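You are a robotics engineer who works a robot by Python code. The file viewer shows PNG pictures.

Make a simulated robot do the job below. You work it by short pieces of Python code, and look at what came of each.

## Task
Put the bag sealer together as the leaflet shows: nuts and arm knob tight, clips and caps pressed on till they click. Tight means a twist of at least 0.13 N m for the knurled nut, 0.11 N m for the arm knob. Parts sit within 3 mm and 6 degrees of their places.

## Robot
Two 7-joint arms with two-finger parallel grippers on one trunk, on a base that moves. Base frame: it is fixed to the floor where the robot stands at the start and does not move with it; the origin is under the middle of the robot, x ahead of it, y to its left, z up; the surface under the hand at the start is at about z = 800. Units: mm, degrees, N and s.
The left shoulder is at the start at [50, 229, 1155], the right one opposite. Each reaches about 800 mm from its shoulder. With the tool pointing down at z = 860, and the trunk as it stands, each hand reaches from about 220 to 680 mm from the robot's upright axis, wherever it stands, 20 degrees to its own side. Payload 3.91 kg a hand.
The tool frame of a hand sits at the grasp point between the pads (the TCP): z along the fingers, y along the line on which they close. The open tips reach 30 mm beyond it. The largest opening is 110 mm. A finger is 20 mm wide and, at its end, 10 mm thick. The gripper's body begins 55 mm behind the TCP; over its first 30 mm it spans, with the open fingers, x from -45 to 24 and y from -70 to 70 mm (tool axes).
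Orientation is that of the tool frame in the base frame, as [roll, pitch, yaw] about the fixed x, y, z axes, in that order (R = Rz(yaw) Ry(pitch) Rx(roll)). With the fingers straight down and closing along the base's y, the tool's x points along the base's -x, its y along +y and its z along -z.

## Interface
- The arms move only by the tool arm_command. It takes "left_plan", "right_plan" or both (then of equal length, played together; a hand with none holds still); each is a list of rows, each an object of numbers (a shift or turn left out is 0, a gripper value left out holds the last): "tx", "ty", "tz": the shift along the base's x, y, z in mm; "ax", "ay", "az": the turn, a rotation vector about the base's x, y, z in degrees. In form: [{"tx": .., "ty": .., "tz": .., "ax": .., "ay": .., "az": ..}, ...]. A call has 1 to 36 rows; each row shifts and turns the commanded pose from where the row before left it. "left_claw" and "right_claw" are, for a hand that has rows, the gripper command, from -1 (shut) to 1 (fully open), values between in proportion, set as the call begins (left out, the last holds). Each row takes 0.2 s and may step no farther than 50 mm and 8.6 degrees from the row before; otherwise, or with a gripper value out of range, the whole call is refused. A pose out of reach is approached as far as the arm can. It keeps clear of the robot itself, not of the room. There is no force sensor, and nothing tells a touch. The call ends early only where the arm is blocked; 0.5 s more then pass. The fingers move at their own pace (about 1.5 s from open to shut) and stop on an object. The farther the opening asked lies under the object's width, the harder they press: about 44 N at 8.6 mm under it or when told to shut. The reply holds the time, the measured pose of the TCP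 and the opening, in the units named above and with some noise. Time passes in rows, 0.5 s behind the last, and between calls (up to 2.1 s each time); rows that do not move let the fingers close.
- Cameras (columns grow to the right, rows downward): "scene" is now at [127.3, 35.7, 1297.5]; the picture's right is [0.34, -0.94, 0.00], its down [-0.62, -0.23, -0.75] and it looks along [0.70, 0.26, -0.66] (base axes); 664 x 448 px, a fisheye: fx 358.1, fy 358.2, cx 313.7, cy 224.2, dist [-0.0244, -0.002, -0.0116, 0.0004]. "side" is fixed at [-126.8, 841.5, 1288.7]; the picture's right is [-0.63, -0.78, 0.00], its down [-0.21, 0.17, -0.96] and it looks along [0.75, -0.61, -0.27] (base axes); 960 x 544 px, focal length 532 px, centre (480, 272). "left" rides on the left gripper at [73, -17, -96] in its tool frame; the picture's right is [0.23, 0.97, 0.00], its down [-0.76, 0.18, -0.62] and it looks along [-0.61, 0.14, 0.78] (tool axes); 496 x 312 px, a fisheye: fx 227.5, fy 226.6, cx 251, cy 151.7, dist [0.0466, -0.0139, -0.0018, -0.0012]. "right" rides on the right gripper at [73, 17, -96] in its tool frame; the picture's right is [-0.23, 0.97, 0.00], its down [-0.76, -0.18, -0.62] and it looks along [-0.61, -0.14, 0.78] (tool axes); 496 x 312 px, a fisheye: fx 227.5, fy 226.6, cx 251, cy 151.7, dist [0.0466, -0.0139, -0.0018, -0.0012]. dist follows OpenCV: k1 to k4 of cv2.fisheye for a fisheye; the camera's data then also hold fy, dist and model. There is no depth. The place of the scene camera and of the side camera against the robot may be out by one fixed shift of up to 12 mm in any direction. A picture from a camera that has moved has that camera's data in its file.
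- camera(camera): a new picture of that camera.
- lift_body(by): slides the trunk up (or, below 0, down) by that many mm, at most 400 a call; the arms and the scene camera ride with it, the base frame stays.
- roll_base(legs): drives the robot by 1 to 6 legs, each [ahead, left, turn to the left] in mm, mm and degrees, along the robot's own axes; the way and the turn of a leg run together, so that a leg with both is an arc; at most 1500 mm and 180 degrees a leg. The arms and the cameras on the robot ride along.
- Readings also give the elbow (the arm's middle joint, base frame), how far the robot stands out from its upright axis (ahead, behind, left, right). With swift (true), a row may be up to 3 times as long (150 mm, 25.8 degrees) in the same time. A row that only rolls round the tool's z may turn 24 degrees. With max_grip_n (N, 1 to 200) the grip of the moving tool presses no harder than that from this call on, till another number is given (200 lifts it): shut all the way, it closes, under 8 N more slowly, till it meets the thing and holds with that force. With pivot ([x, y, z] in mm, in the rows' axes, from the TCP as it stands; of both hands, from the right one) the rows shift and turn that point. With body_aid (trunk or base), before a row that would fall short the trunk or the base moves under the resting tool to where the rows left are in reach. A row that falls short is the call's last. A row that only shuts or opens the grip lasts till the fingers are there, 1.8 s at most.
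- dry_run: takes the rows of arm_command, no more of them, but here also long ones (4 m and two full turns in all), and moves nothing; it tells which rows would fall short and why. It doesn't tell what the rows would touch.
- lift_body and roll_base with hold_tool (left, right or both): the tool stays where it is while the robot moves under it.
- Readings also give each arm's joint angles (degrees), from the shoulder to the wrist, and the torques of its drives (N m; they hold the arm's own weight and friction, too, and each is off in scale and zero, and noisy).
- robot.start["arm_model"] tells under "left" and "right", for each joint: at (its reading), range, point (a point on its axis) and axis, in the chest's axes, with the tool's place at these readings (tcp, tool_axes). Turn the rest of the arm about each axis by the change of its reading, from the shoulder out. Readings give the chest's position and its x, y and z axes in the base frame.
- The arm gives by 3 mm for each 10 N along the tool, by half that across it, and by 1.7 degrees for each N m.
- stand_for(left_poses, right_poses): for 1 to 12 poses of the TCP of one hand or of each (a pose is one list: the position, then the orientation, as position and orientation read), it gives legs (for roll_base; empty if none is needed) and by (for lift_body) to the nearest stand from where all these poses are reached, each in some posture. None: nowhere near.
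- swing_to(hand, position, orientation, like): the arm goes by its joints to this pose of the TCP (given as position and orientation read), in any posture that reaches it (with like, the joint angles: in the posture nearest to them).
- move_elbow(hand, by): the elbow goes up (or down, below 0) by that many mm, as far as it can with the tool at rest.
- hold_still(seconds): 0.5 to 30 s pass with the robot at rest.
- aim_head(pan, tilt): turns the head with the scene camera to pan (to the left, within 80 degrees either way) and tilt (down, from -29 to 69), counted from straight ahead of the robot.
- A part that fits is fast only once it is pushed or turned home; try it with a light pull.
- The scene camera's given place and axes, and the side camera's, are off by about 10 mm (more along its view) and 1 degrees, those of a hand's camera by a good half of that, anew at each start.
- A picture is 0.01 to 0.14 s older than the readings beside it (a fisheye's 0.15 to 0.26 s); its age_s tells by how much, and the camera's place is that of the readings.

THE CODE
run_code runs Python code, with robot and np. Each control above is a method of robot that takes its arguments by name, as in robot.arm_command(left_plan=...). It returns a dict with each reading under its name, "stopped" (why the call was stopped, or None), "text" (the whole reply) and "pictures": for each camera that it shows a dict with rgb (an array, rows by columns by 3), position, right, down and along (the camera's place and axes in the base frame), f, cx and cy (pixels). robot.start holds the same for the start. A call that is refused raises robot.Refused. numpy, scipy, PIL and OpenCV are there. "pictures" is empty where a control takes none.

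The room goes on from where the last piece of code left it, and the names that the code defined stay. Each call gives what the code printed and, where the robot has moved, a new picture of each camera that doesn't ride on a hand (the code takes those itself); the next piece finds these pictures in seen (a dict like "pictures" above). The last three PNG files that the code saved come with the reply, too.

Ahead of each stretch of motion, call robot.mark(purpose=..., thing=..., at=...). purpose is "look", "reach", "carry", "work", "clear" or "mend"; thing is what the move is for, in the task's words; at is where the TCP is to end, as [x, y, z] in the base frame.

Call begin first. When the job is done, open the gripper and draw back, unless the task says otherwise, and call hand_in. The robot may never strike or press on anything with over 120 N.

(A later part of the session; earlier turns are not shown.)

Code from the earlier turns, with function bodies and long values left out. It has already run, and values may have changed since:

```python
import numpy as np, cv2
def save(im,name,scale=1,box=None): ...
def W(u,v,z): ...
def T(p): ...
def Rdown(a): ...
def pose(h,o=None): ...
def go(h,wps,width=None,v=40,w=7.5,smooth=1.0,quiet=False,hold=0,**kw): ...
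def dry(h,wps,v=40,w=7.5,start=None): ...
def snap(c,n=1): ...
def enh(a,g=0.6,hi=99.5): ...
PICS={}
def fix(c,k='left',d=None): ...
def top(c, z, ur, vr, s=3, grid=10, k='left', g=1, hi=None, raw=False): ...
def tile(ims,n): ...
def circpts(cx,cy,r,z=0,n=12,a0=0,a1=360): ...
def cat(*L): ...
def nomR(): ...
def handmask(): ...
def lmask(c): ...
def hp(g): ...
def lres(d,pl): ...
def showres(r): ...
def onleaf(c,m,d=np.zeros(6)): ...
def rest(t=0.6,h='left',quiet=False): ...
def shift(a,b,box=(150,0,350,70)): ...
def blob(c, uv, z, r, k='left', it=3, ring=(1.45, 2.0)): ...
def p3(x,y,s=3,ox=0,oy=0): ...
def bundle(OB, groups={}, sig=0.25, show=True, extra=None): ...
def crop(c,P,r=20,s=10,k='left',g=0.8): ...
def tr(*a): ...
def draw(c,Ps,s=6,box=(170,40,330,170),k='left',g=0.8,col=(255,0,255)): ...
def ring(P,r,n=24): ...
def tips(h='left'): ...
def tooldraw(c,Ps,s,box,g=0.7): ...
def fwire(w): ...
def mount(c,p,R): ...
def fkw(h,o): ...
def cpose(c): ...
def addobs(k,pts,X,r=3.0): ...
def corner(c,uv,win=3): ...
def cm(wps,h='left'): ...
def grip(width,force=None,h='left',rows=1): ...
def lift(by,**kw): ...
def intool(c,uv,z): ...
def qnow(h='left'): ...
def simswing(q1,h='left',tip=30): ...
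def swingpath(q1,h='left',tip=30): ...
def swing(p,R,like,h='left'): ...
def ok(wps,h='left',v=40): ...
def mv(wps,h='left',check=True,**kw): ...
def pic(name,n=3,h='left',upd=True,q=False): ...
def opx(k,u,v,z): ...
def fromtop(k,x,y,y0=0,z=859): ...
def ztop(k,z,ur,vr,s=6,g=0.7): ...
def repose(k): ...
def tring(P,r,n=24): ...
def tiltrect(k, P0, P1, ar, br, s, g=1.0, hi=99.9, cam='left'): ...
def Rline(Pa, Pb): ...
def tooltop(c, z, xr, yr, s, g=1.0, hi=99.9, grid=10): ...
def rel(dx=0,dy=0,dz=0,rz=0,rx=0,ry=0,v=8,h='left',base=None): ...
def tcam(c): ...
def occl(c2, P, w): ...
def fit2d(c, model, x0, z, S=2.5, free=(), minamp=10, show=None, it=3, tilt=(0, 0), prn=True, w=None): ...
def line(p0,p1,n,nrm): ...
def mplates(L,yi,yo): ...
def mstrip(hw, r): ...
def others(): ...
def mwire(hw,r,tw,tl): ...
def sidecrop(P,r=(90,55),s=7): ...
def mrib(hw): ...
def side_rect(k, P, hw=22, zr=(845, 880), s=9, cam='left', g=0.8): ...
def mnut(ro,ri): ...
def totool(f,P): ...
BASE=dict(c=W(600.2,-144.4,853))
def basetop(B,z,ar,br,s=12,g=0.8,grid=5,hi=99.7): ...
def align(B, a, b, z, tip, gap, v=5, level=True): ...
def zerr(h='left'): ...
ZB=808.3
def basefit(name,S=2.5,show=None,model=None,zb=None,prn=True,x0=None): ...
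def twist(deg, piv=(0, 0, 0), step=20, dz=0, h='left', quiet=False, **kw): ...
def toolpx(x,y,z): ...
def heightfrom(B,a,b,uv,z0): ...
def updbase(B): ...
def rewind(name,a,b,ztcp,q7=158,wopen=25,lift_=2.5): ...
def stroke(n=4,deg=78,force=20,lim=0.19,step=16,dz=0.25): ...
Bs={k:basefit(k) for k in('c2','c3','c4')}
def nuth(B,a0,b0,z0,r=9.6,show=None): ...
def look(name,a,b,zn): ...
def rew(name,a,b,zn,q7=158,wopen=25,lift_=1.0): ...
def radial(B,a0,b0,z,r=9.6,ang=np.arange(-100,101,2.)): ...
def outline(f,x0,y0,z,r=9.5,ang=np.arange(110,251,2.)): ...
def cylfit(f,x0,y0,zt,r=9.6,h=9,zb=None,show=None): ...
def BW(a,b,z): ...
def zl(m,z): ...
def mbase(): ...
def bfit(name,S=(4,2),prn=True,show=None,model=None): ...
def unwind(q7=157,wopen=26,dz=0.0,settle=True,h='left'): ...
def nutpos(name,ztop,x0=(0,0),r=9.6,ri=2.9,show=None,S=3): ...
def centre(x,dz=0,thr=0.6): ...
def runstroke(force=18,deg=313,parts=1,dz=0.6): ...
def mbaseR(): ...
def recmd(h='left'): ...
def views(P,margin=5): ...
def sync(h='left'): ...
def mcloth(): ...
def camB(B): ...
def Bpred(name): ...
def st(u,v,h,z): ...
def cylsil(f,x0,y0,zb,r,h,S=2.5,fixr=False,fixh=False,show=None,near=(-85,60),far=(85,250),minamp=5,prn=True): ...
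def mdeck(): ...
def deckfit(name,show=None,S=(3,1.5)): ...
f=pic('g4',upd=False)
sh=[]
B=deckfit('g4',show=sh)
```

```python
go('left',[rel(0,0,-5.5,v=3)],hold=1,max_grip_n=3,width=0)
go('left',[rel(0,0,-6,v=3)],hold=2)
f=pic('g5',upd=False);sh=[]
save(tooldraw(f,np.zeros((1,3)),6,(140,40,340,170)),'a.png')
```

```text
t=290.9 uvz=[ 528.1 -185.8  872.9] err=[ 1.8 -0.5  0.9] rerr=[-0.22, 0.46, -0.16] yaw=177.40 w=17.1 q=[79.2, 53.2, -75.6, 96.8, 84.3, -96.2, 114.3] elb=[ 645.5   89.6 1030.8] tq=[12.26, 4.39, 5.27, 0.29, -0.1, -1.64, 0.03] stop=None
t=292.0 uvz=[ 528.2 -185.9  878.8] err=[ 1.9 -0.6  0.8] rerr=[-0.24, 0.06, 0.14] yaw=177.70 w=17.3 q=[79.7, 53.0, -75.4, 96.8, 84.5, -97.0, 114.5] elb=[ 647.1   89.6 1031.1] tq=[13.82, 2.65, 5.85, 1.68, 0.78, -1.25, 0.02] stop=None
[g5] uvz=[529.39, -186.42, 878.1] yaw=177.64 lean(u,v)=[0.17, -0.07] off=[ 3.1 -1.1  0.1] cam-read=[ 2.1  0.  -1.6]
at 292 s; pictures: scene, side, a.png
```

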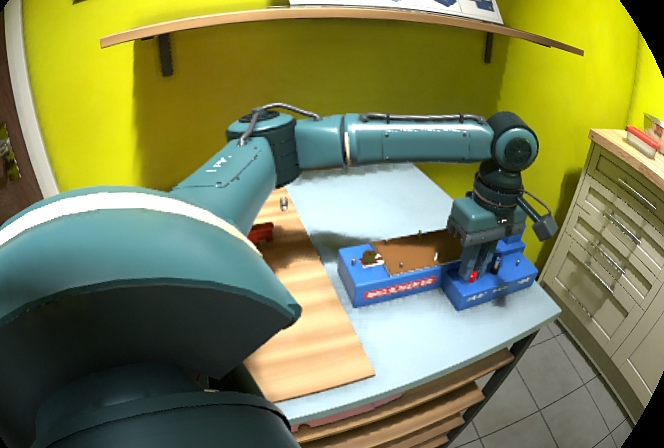

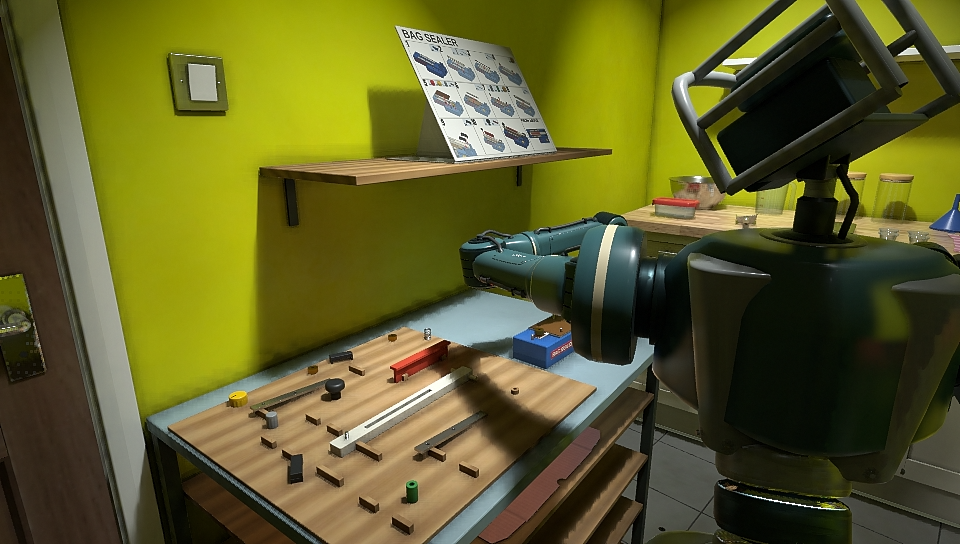

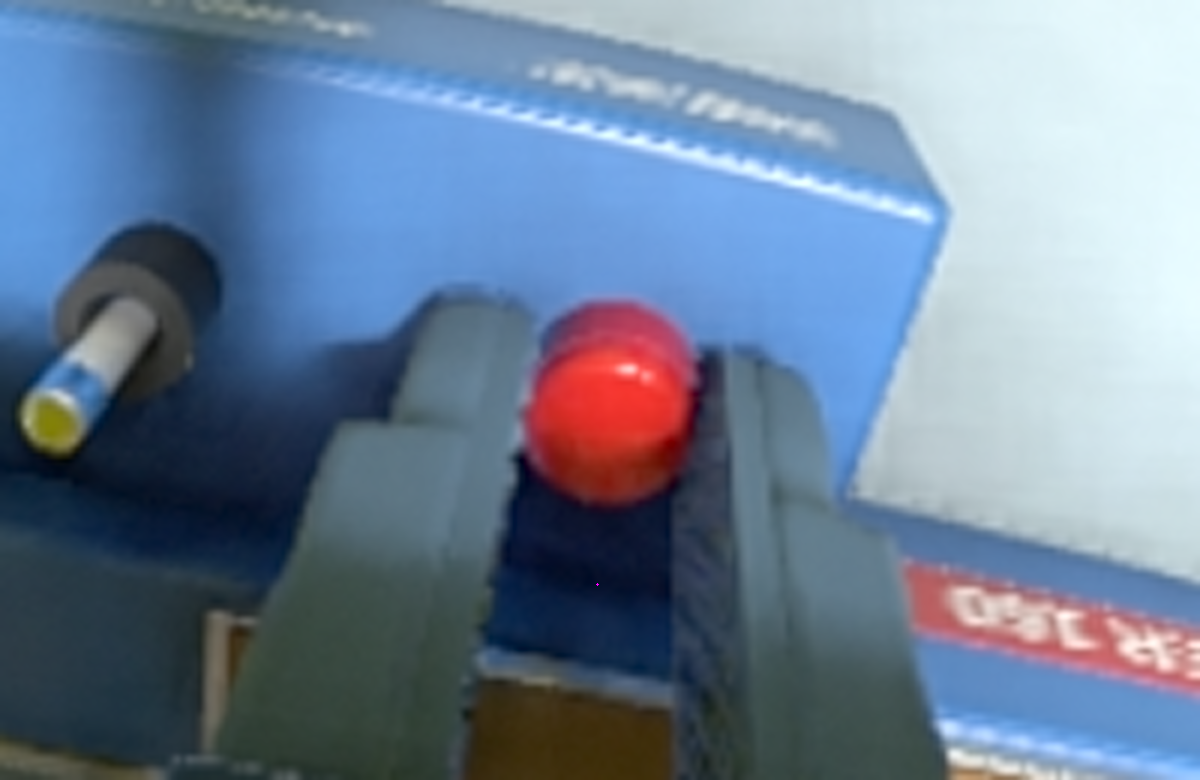

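```python
ims=[]
for k in('s1','s2','g1','w1','w3','e2'):
    im=top(PICS[k],809,(760,950),(280,500),2.6,10,g=0.8,hi=99.5);cv2.putText(im,k+str(T(fix(PICS[k])['position']).round()),(300,485),0,0.5,(255,0,0),2);ims.append(im)
save(tile(ims,3),'a.png')
sd_=snap('side',6);save(sd_['rgb'][340:470,205:385],'b.png',8)
```

```text
at 292 s; pictures: a.png, b.png
```

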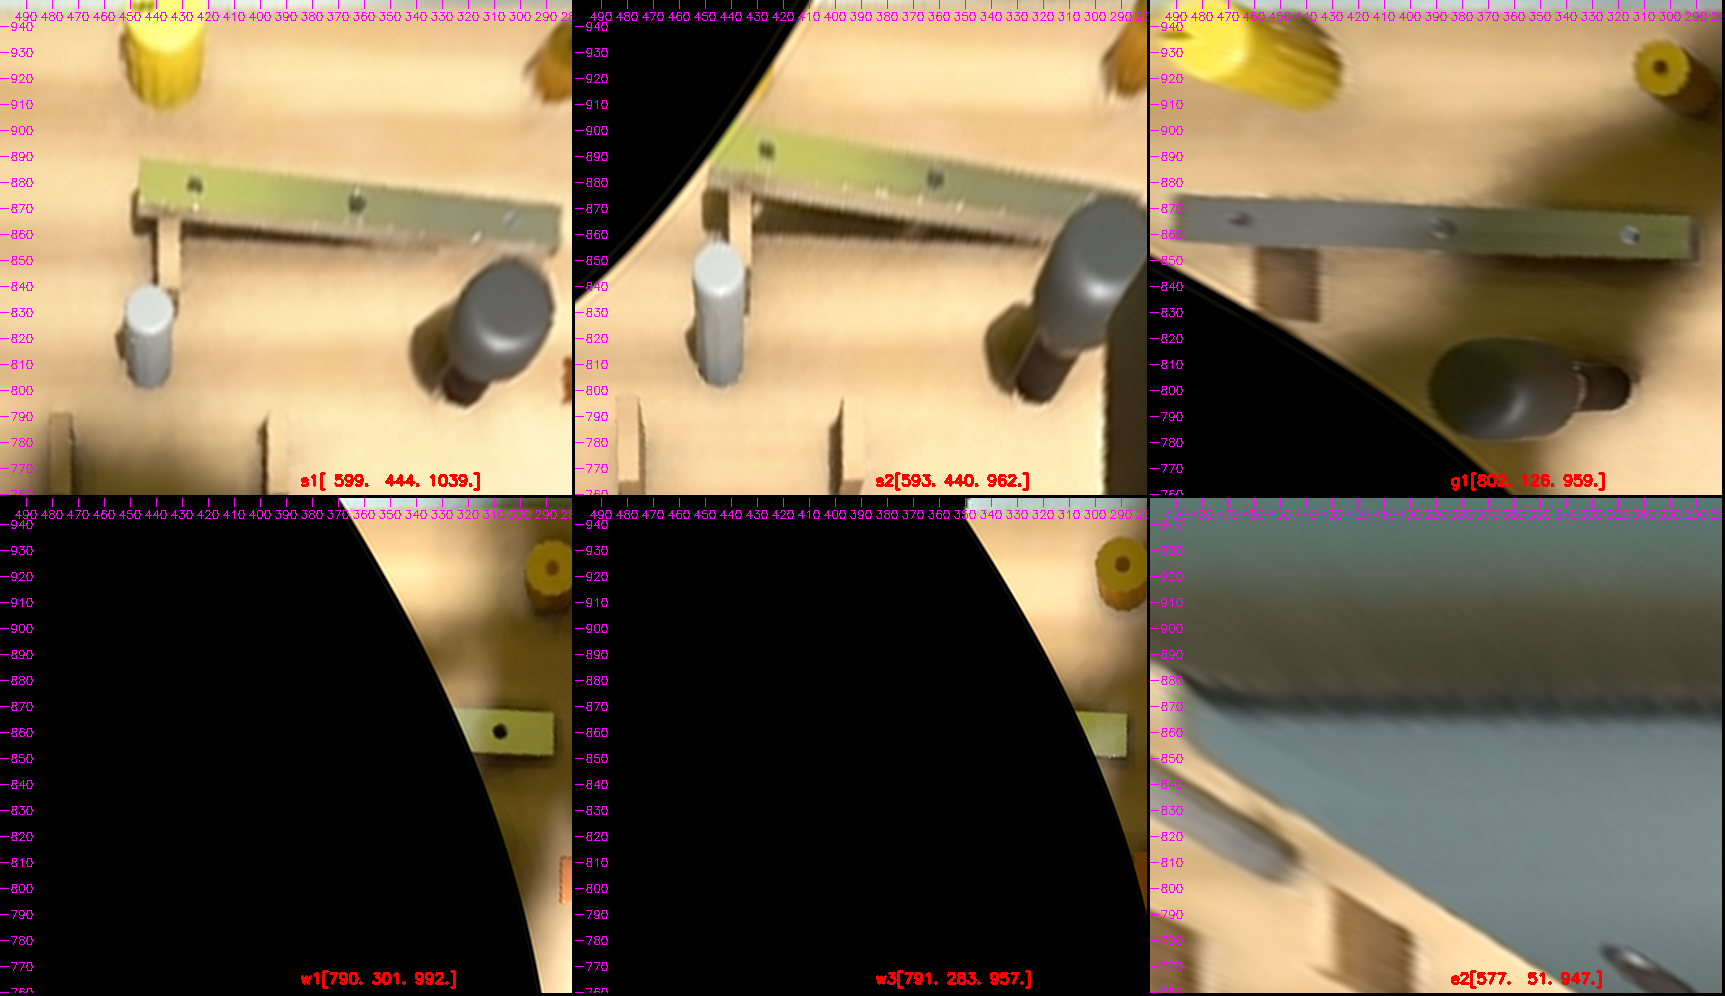

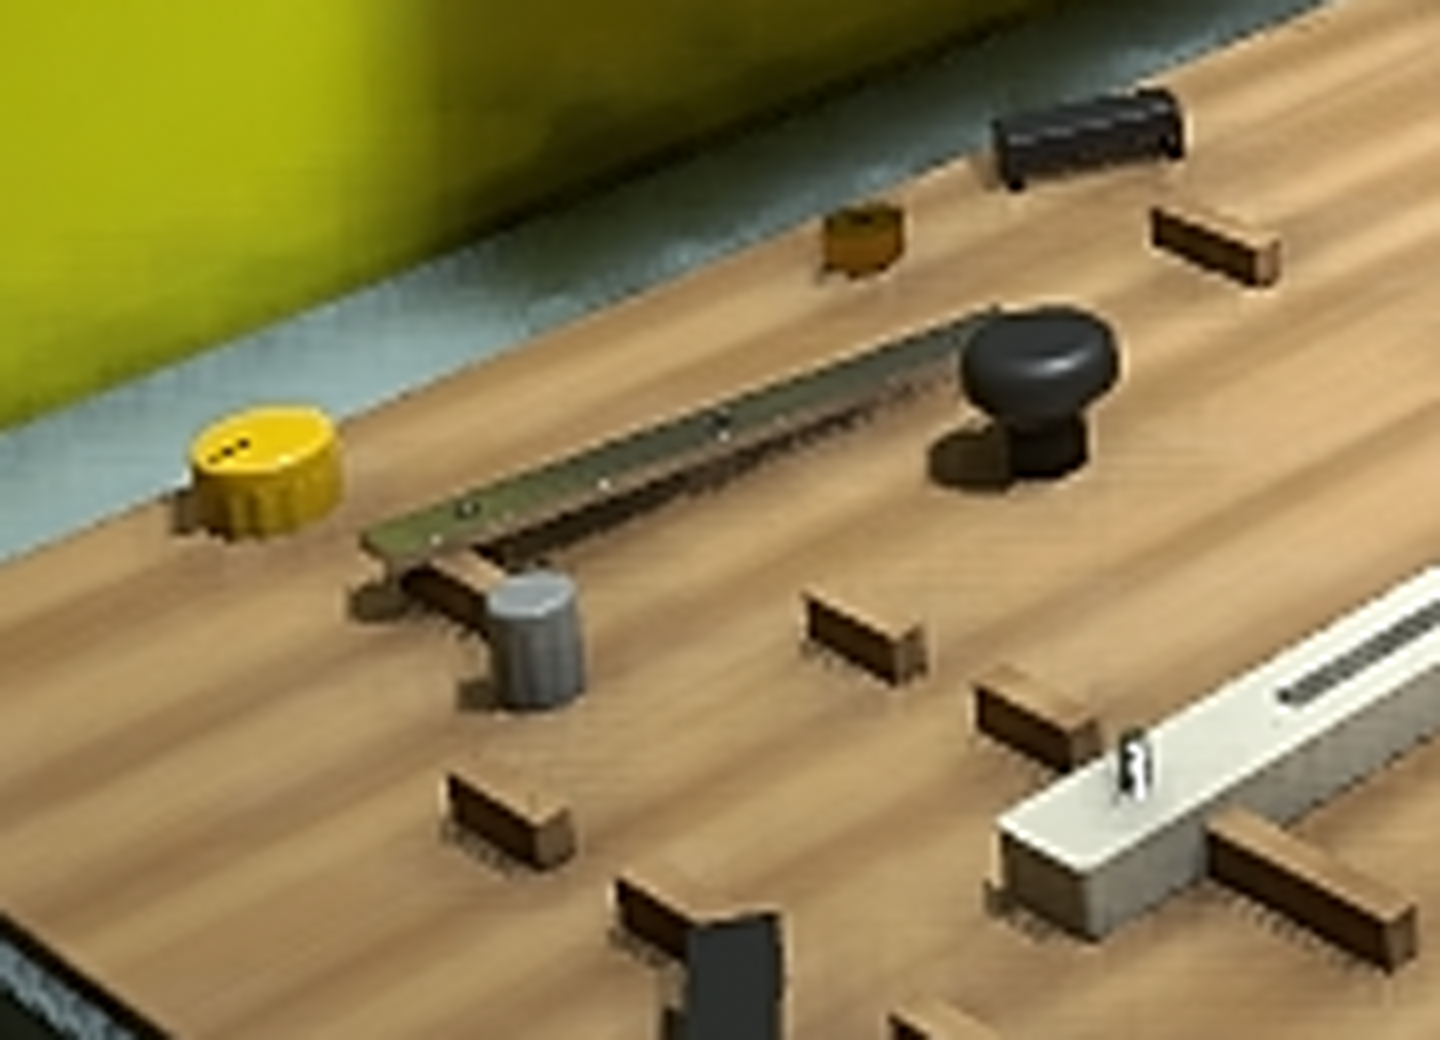

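```python
sync()
robot.mark(purpose='reach',thing='grey fuse cap',at=[float(x) for x in W(809,443,848)])
wp=[(W(528.5,-186,905),None,20),(W(560,-160,918),Rdown(178)),(W(685,-30,905),Rdown(179)),(W(790,170,900),Rdown(180)),(W(812,400,898),Rdown(180)),(W(809,443,890),Rdown(180),25),(W(809,443,872),Rdown(180),18)]
dry('left',cm(wp))
```

```text
every row is in reach
at 292 s; pictures: scene, side
```

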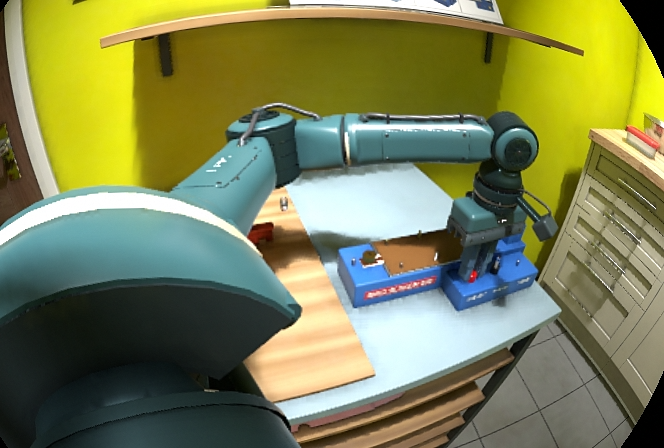

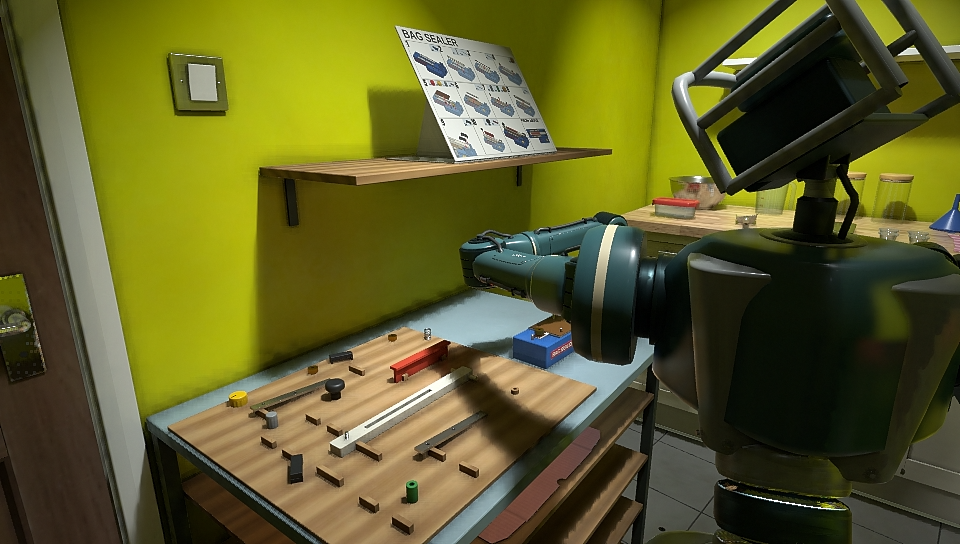

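```python
mv(wp,width=32,hold=3,max_grip_n=30)
f=pic('h1');p,R=cpose(f);t=R.T@(W(809,443,ZB)-p);print(t)
sh=[];x=cylsil(f,t[0],t[1],t[2],8.7,22,S=3.5,show=sh)
save(enh(f['rgb'],0.8),'a.png',3);save(tooldraw(f,sh[0],10,(210,55,280,135)),'b.png')
```

```text
t=297.3 uvz=[807.8 444.4 872.1] err=[-0.9  0.6  0.3] rerr=[-0.2, -0.0, 0.1] yaw=-179.90 w=32.3 q=[84.7, 139.7, -91.5, 78.3, 95.1, -85.8, 12.8] elb=[ 511.2  491.  1079. ] tq=[-6.94, 1.4, 5.28, -0.63, 0.02, -0.03, -0.06] stop=None
[h1] uvz=[808.58, 443.82, 872.62] yaw=-179.89 lean(u,v)=[0.14, -0.13] off=[-0.1  0.   0.8] cam-read=[ 1.3 -0.2  0.8]
[-0.3 -0.7 64.3]
cyl x,y,r,h [0.52, 0.53, 8.81, 20.71] n 46
at 297 s; pictures: scene, side, a.png, b.png
```

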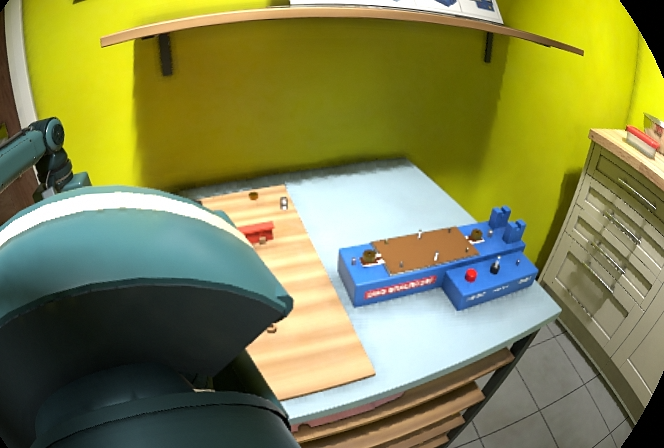

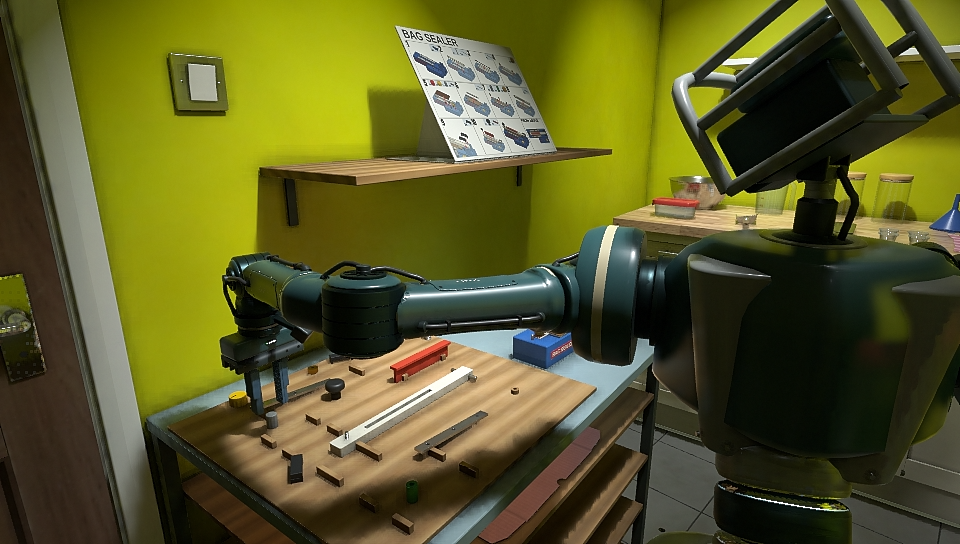

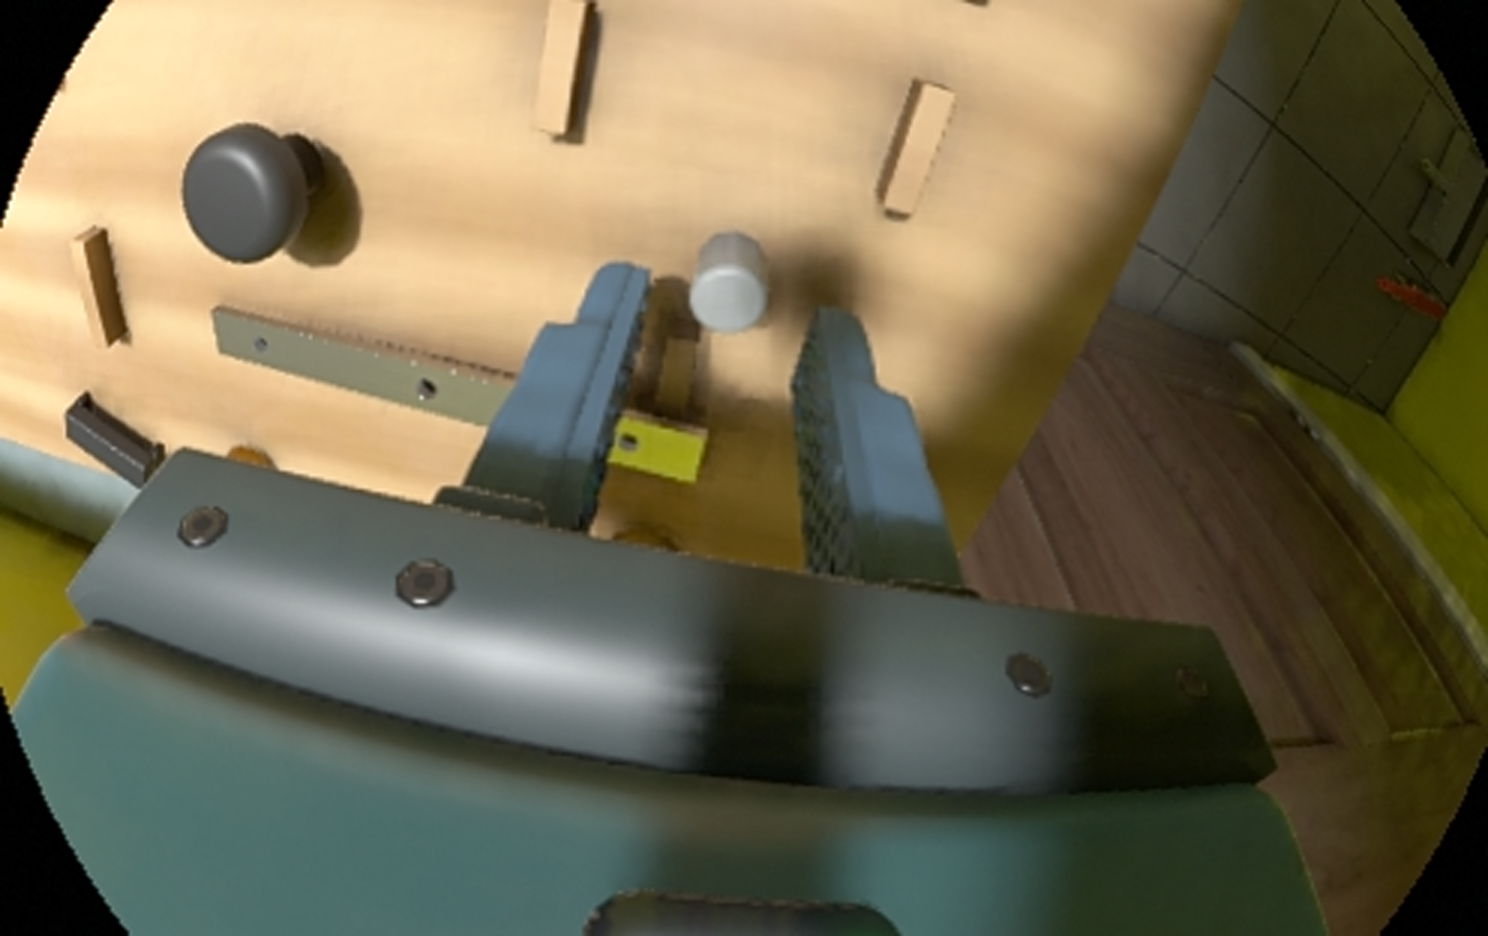

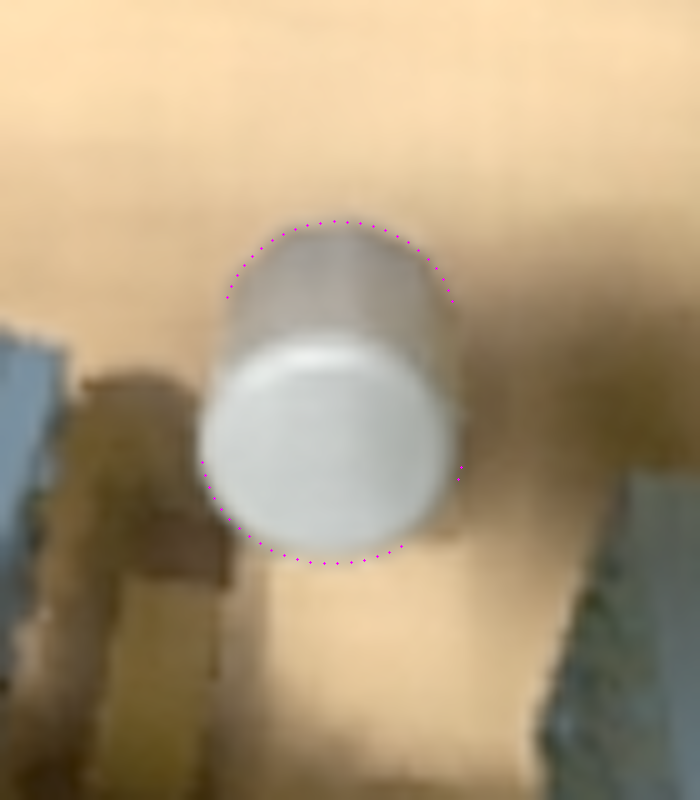

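```python
xg=x.copy()
B5_=deckfit('g5')
ims=[]
for k in('g3','g5','d3','d7','d5','e6'):
    B=Bs[k];print(k,camB(B).round(1))
    ims+= [basetop(B,852.4,(-110,-80),(-85,-55),s=9,grid=5),basetop(B,872,(-110,-80),(-85,-55),s=9,grid=5)]
save(tile(ims,6),'a.png')
```

```text
[g5] base centre [600.01, -145.48, 855.2] turn vs table 2.59
fit [-68.67, 43.93, 90.18] +- [0.28, 0.21, 0.11] n 45 med px 0.14
  [g5] base centre [599.92, -145.41, 855.2] turn vs table 2.55
g3 [ -55.2 -134.7  974.1]
g5 [ -54.7 -135.3  973.6]
d3 [-169.   -11.6  994.1]
d7 [-171.5  -14.9  986.1]
d5 [-167.2  -13.9  985.5]
e6 [  91.9   -8.6 1038.2]
at 297 s; pictures: a.png
```

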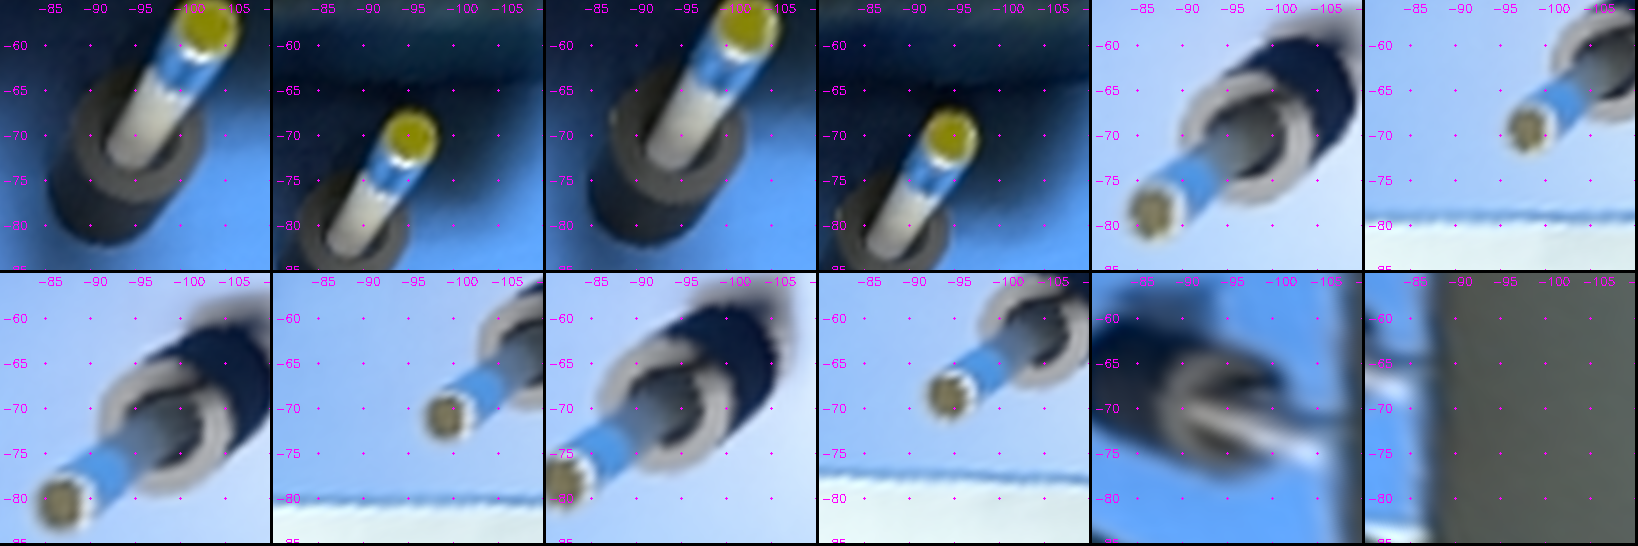

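```python
go('left',[rel(xg[0],xg[1],10,v=14),rel(xg[0],xg[1],27.1,v=10)],quiet=True)
go('left',[],width=0,hold=1,max_grip_n=35)
zg=pose('left')[0][2];sync()
robot.mark(purpose='carry',thing='grey fuse cap',at=[float(x) for x in BW(-95,-70,889)])
yw=180-BASE['th'];L_=BW(-95.1,-69.8,914)
mv([(W(808,443,880),None,22),(W(810,400,900),None),(W(790,170,903),Rdown(180)),(W(685,-35,906),Rdown(179)),(W(640,-100,924),Rdown(178)),(L_+W(14,16,14),Rdown(yw)),(L_,Rdown(yw),12)],hold=3)
f=pic('h2');sh=[];B=deckfit('h2',show=sh);print(B(-95.1,-69.8,872))
x=cylsil(f,0,0,zg-ZB,8.8,21,fixr=True,near=(-60,35),far=(125,215),show=sh)
save(tooldraw(f,np.vstack(sh),4,(70,10,400,170)),'a.png')
```

```text
t=299.6 uvz=[808.1 444.7 845.9] err=[-0.   0.4  1.2] rerr=[-0.2, -0.0, 0.1] yaw=-179.90 w=17.1 q=[87.1, 139.3, -95.9, 78.0, 93.8, -82.7, 12.7] elb=[ 507.8  489.4 1069.7] tq=[-7.02, 0.69, 5.57, -0.12, 0.03, -0.04, 0.0] stop=None
t=305.1 uvz=[ 524.6 -237.   914.1] err=[-0.8  0.1  0.3] rerr=[-0.4, 0.12, 0.19] yaw=177.70 w=17.1 q=[83.3, 43.5, -72.8, 83.2, 83.6, -101.5, 110.3] elb=[ 621.1   44.5 1043.1] tq=[14.29, 1.27, 5.36, 1.16, 0.08, -0.04, -0.03] stop=None
[h2] uvz=[525.4, -237.83, 914.1] yaw=177.57 lean(u,v)=[-0.15, -0.4] off=[ 0.  -0.7  0.3] cam-read=[ 1.4 -0.6 -0.2]
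  [h2] base centre [600.84, -146.42, 855.2] turn vs table 3.56
fit [-71.67, 95.07, 91.13] +- [0.24, 0.17, 0.11] n 41 med px 0.14
  [h2] base centre [600.84, -146.38, 855.2] turn vs table 3.56
[ 0.1  1.1 42.1]
cyl x,y,r,h [0.14, 0.02, 8.8, 22.17] n 51
at 305 s; pictures: scene, side, a.png
```

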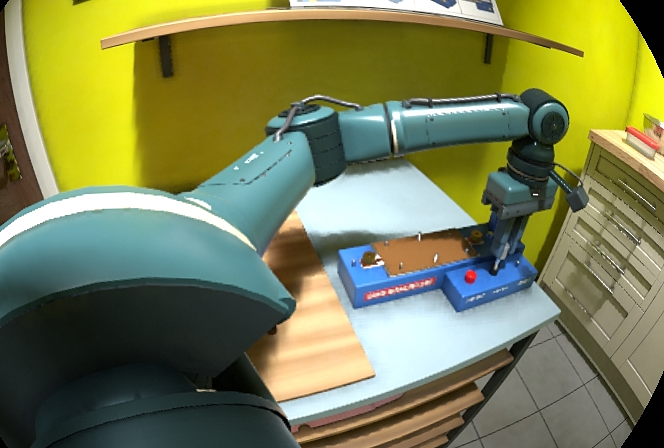

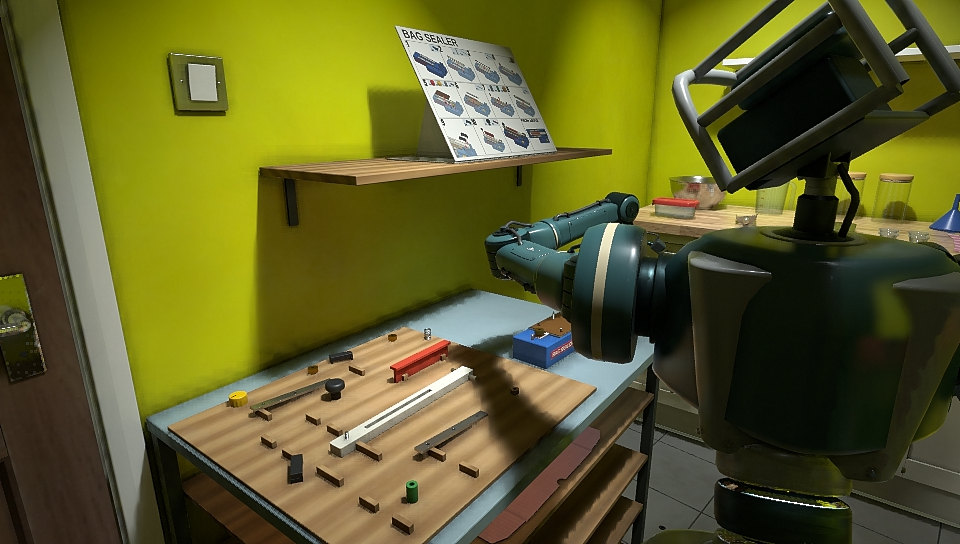

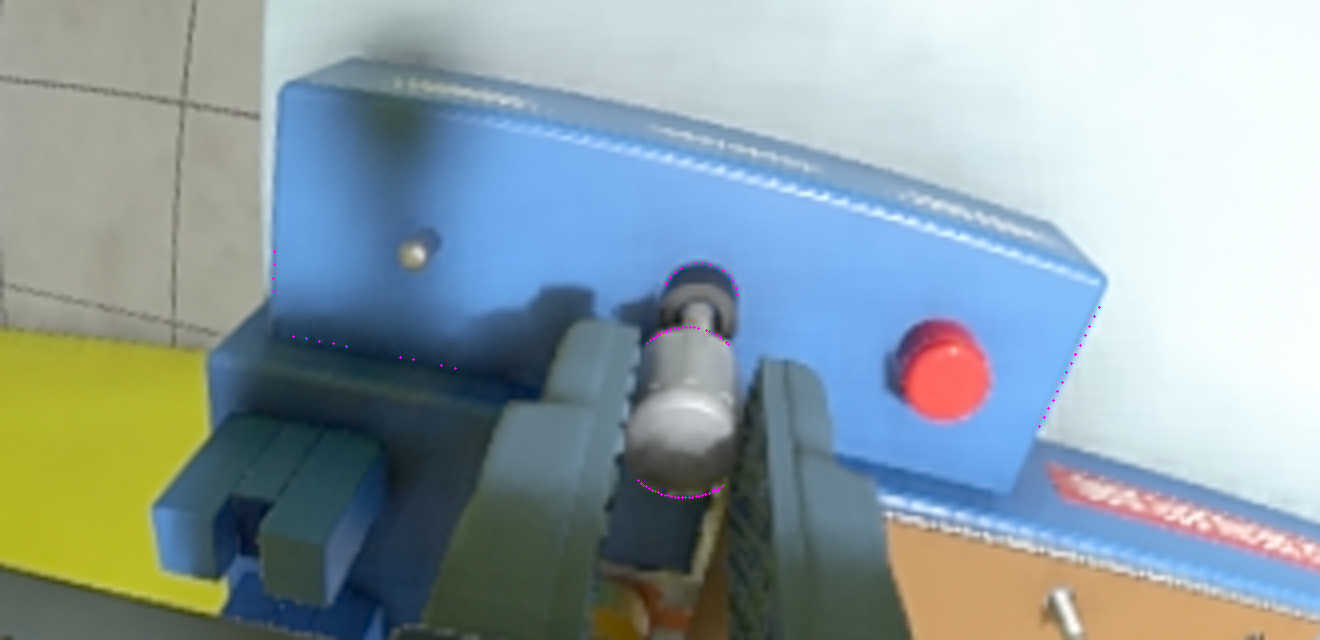

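```python
zt=cpose(f)[0][2]-852.4
xs=fit2d(f,lambda:circpts(0,0,7.3,n=20,a0=-110,a1=80),[0.1,1.1,0],zt,S=1.5,minamp=5)
sync()
go('left',[rel(0,1.05,2.5,v=3),rel(0,1.05,10,v=3.5)],hold=1)
```

```text
fit [0.21, 1.12, 0.0] +- [0.07, 0.07, 5.0] n 16 med px 0.1
t=306.5 uvz=[ 525.  -234.3  902.8] err=[ 0.4  1.6 -1.3] rerr=[-0.4, 0.12, 0.19] yaw=177.70 w=17.1 q=[82.1, 44.0, -73.0, 84.0, 83.0, -100.4, 110.4] elb=[ 621.7   46.5 1040.7] tq=[13.98, 0.54, 5.2, 0.63, -0.07, 0.07, 0.04] stop=None
at 307 s; pictures: scene, side
```

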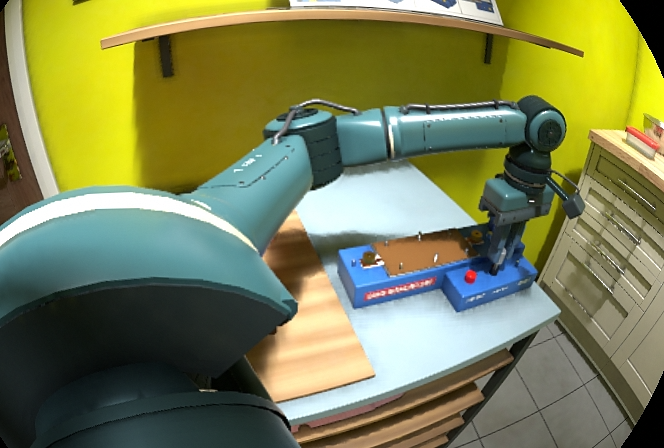

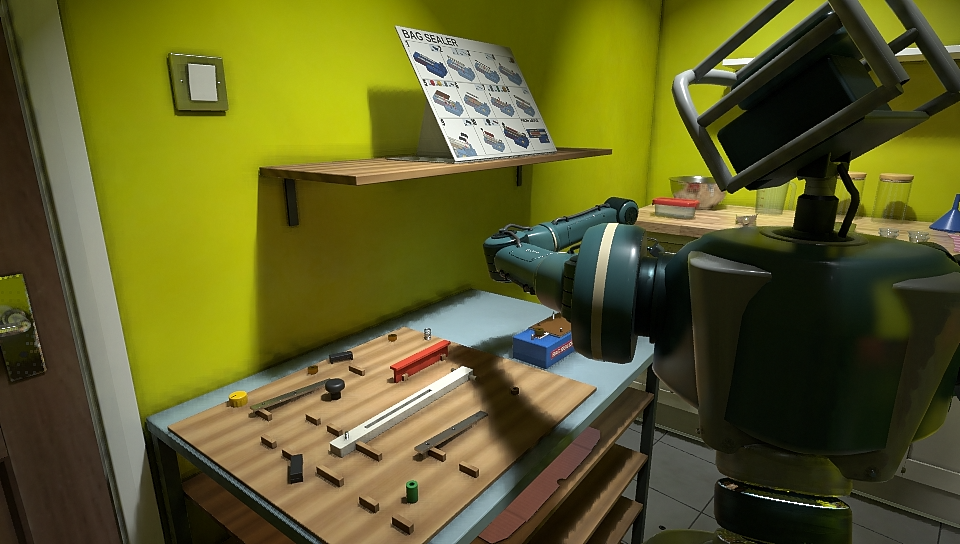

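```python
go('left',[rel(0,0,14.5,v=4)],hold=3)
f=pic('h3',upd=False);sh=[];B=deckfit('h3',show=sh);print(B(-95.1,-69.8,852.4))
x=cylsil(f,0,0,zg-ZB,8.8,21,fixr=True,near=(-60,35),far=(125,215),show=sh)
save(tooldraw(f,np.vstack(sh),6,(140,40,340,170)),'a.png')
```

```text
t=308.3 uvz=[ 523.8 -236.   888.9] err=[-0.8 -0.  -0.7] rerr=[-0.2, 0.01, -0.11] yaw=177.40 w=17.1 q=[80.8, 43.9, -73.3, 83.7, 82.2, -99.1, 110.1] elb=[ 622.8   45.6 1031. ] tq=[13.0, 3.04, 4.65, 0.43, -0.14, -0.89, -0.04] stop=None
[h3] uvz=[524.55, -236.91, 889.4] yaw=177.41 lean(u,v)=[0.04, -0.21] off=[-0.1 -1.  -0.2] cam-read=[ 1.2 -0.8  0.8]
  [h3] base centre [597.73, -145.08, 855.2] turn vs table 2.3
fit [-68.91, 95.22, 89.71] +- [0.26, 0.2, 0.14] n 47 med px 0.12
  [h3] base centre [597.74, -145.09, 855.2] turn vs table 2.3
[ 0.4 -0.3 37. ]
cyl x,y,r,h [0.04, -0.15, 8.8, 20.88] n 50
at 308 s; pictures: scene, side, a.png
```

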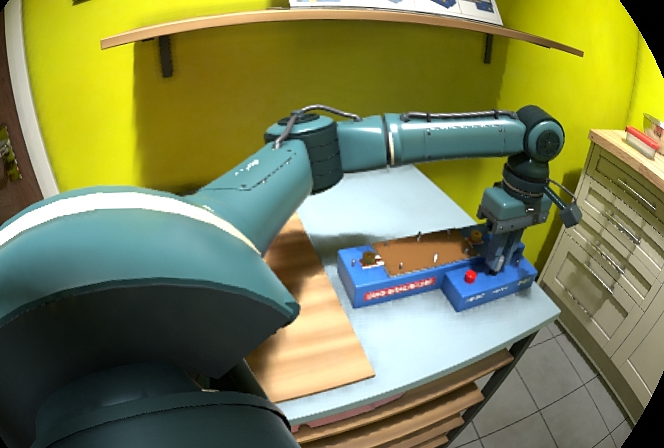

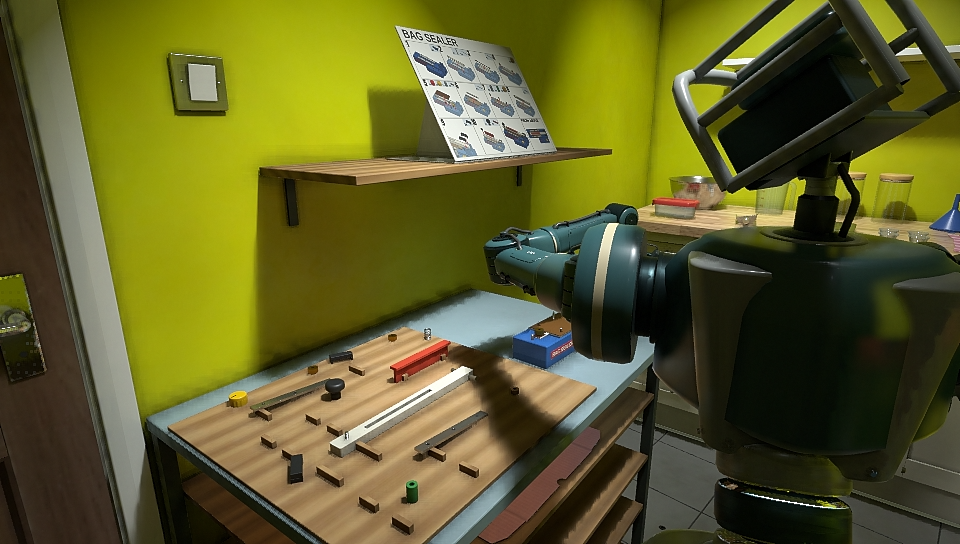

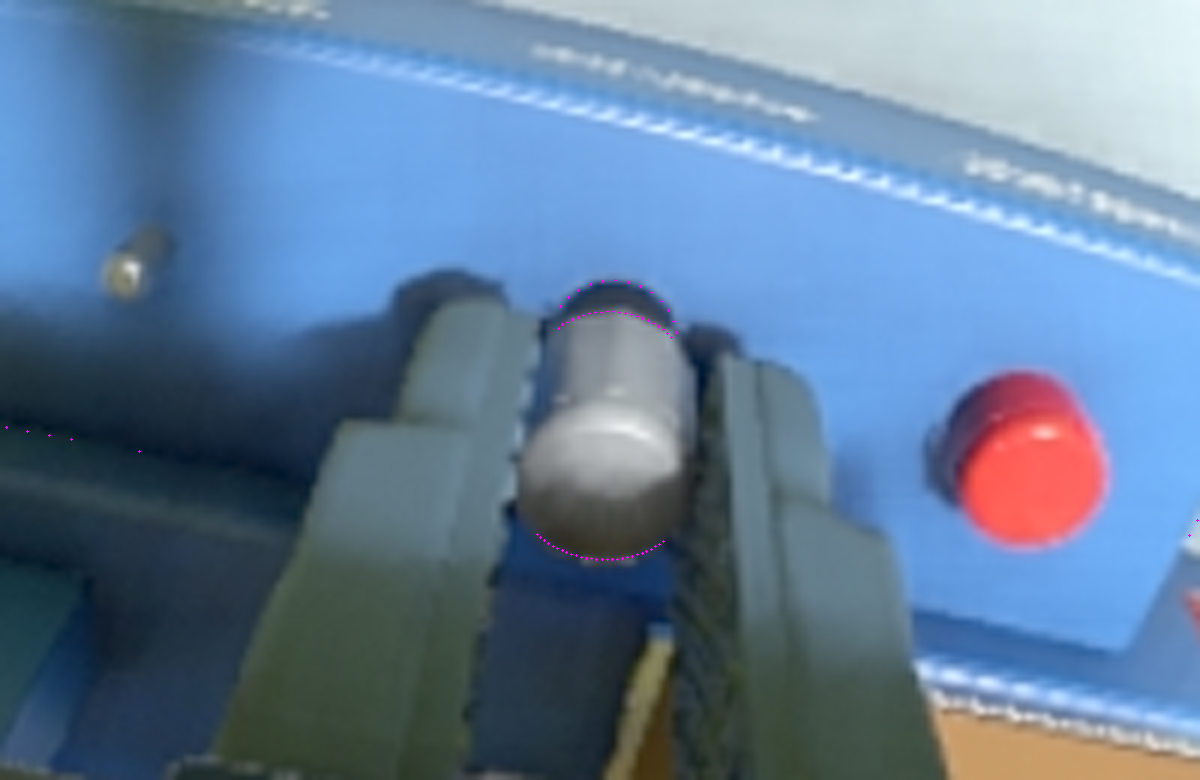

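```python
robot.mark(purpose='work',thing='grey fuse cap',at=[float(x) for x in BW(-95,-70,888)])
go('left',[rel(0.2,-0.1,7,v=2)],hold=2)
```

```text
t=309.8 uvz=[ 523.8 -236.   888.9] err=[-0.6  0.1  6.3] rerr=[-0.2, 0.01, -0.11] yaw=177.40 w=17.1 q=[80.6, 43.7, -73.2, 83.4, 82.1, -99.1, 109.9] elb=[ 619.8   47.9 1033.8] tq=[8.47, 2.07, 2.43, 0.12, -0.57, 0.39, 0.0] stop=None
at 310 s; pictures: scene, side
```

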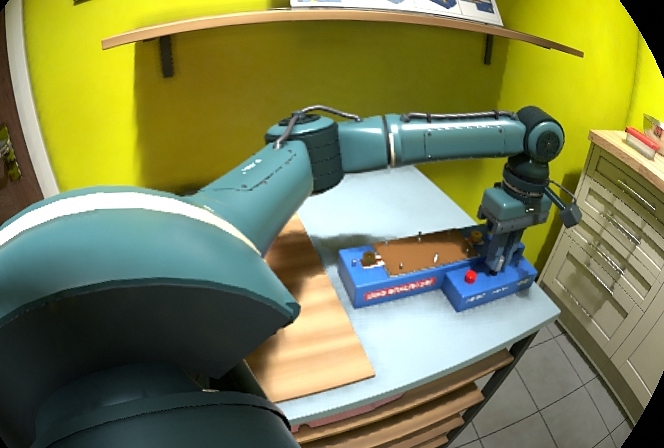

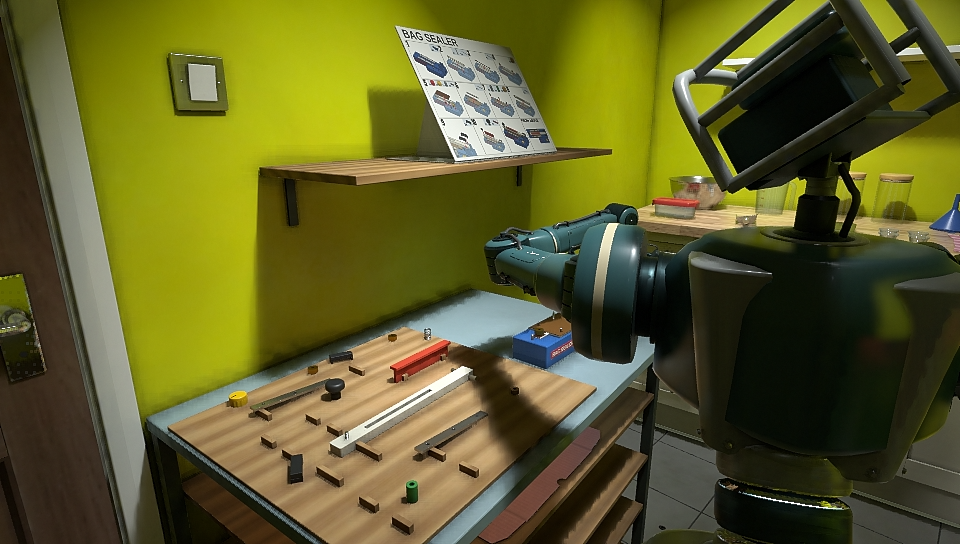

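```python
go('left',[rel(0,0,-6.0,v=3)],hold=1,max_grip_n=3,width=0)
go('left',[rel(0,0,-7,v=3)],hold=2)
f=pic('h4',upd=False)
save(tile([tooldraw(PICS[k],np.zeros((1,3)),5,(180,50,340,160)) for k in('h3','h4')],2),'a.png')
```

```text
t=310.7 uvz=[ 523.9 -235.7  886.7] err=[-0.5  0.3 -1.9] rerr=[-0.1, -0.1, -0.21] yaw=177.30 w=18.0 q=[80.5, 43.8, -73.3, 83.9, 81.9, -99.1, 110.1] elb=[ 620.    47.2 1032.3] tq=[14.67, 1.84, 5.16, 0.55, 0.21, -1.07, 0.0] stop=None
t=312.6 uvz=[ 524.9 -235.1  893.8] err=[ 0.5  0.9 -1.8] rerr=[0.1, -0.1, -0.01] yaw=177.50 w=18.0 q=[83.0, 44.0, -75.3, 83.7, 83.8, -99.2, 110.3] elb=[ 621.7   44.3 1039.2] tq=[14.07, 0.2, 5.36, 0.76, 0.04, -0.08, 0.02] stop=None
[h4] uvz=[525.45, -235.48, 894.65] yaw=177.55 lean(u,v)=[0.07, 0.04] off=[ 1.   0.6 -1. ] cam-read=[0.8 0.3 1.5]
at 313 s; pictures: scene, side, a.png
```

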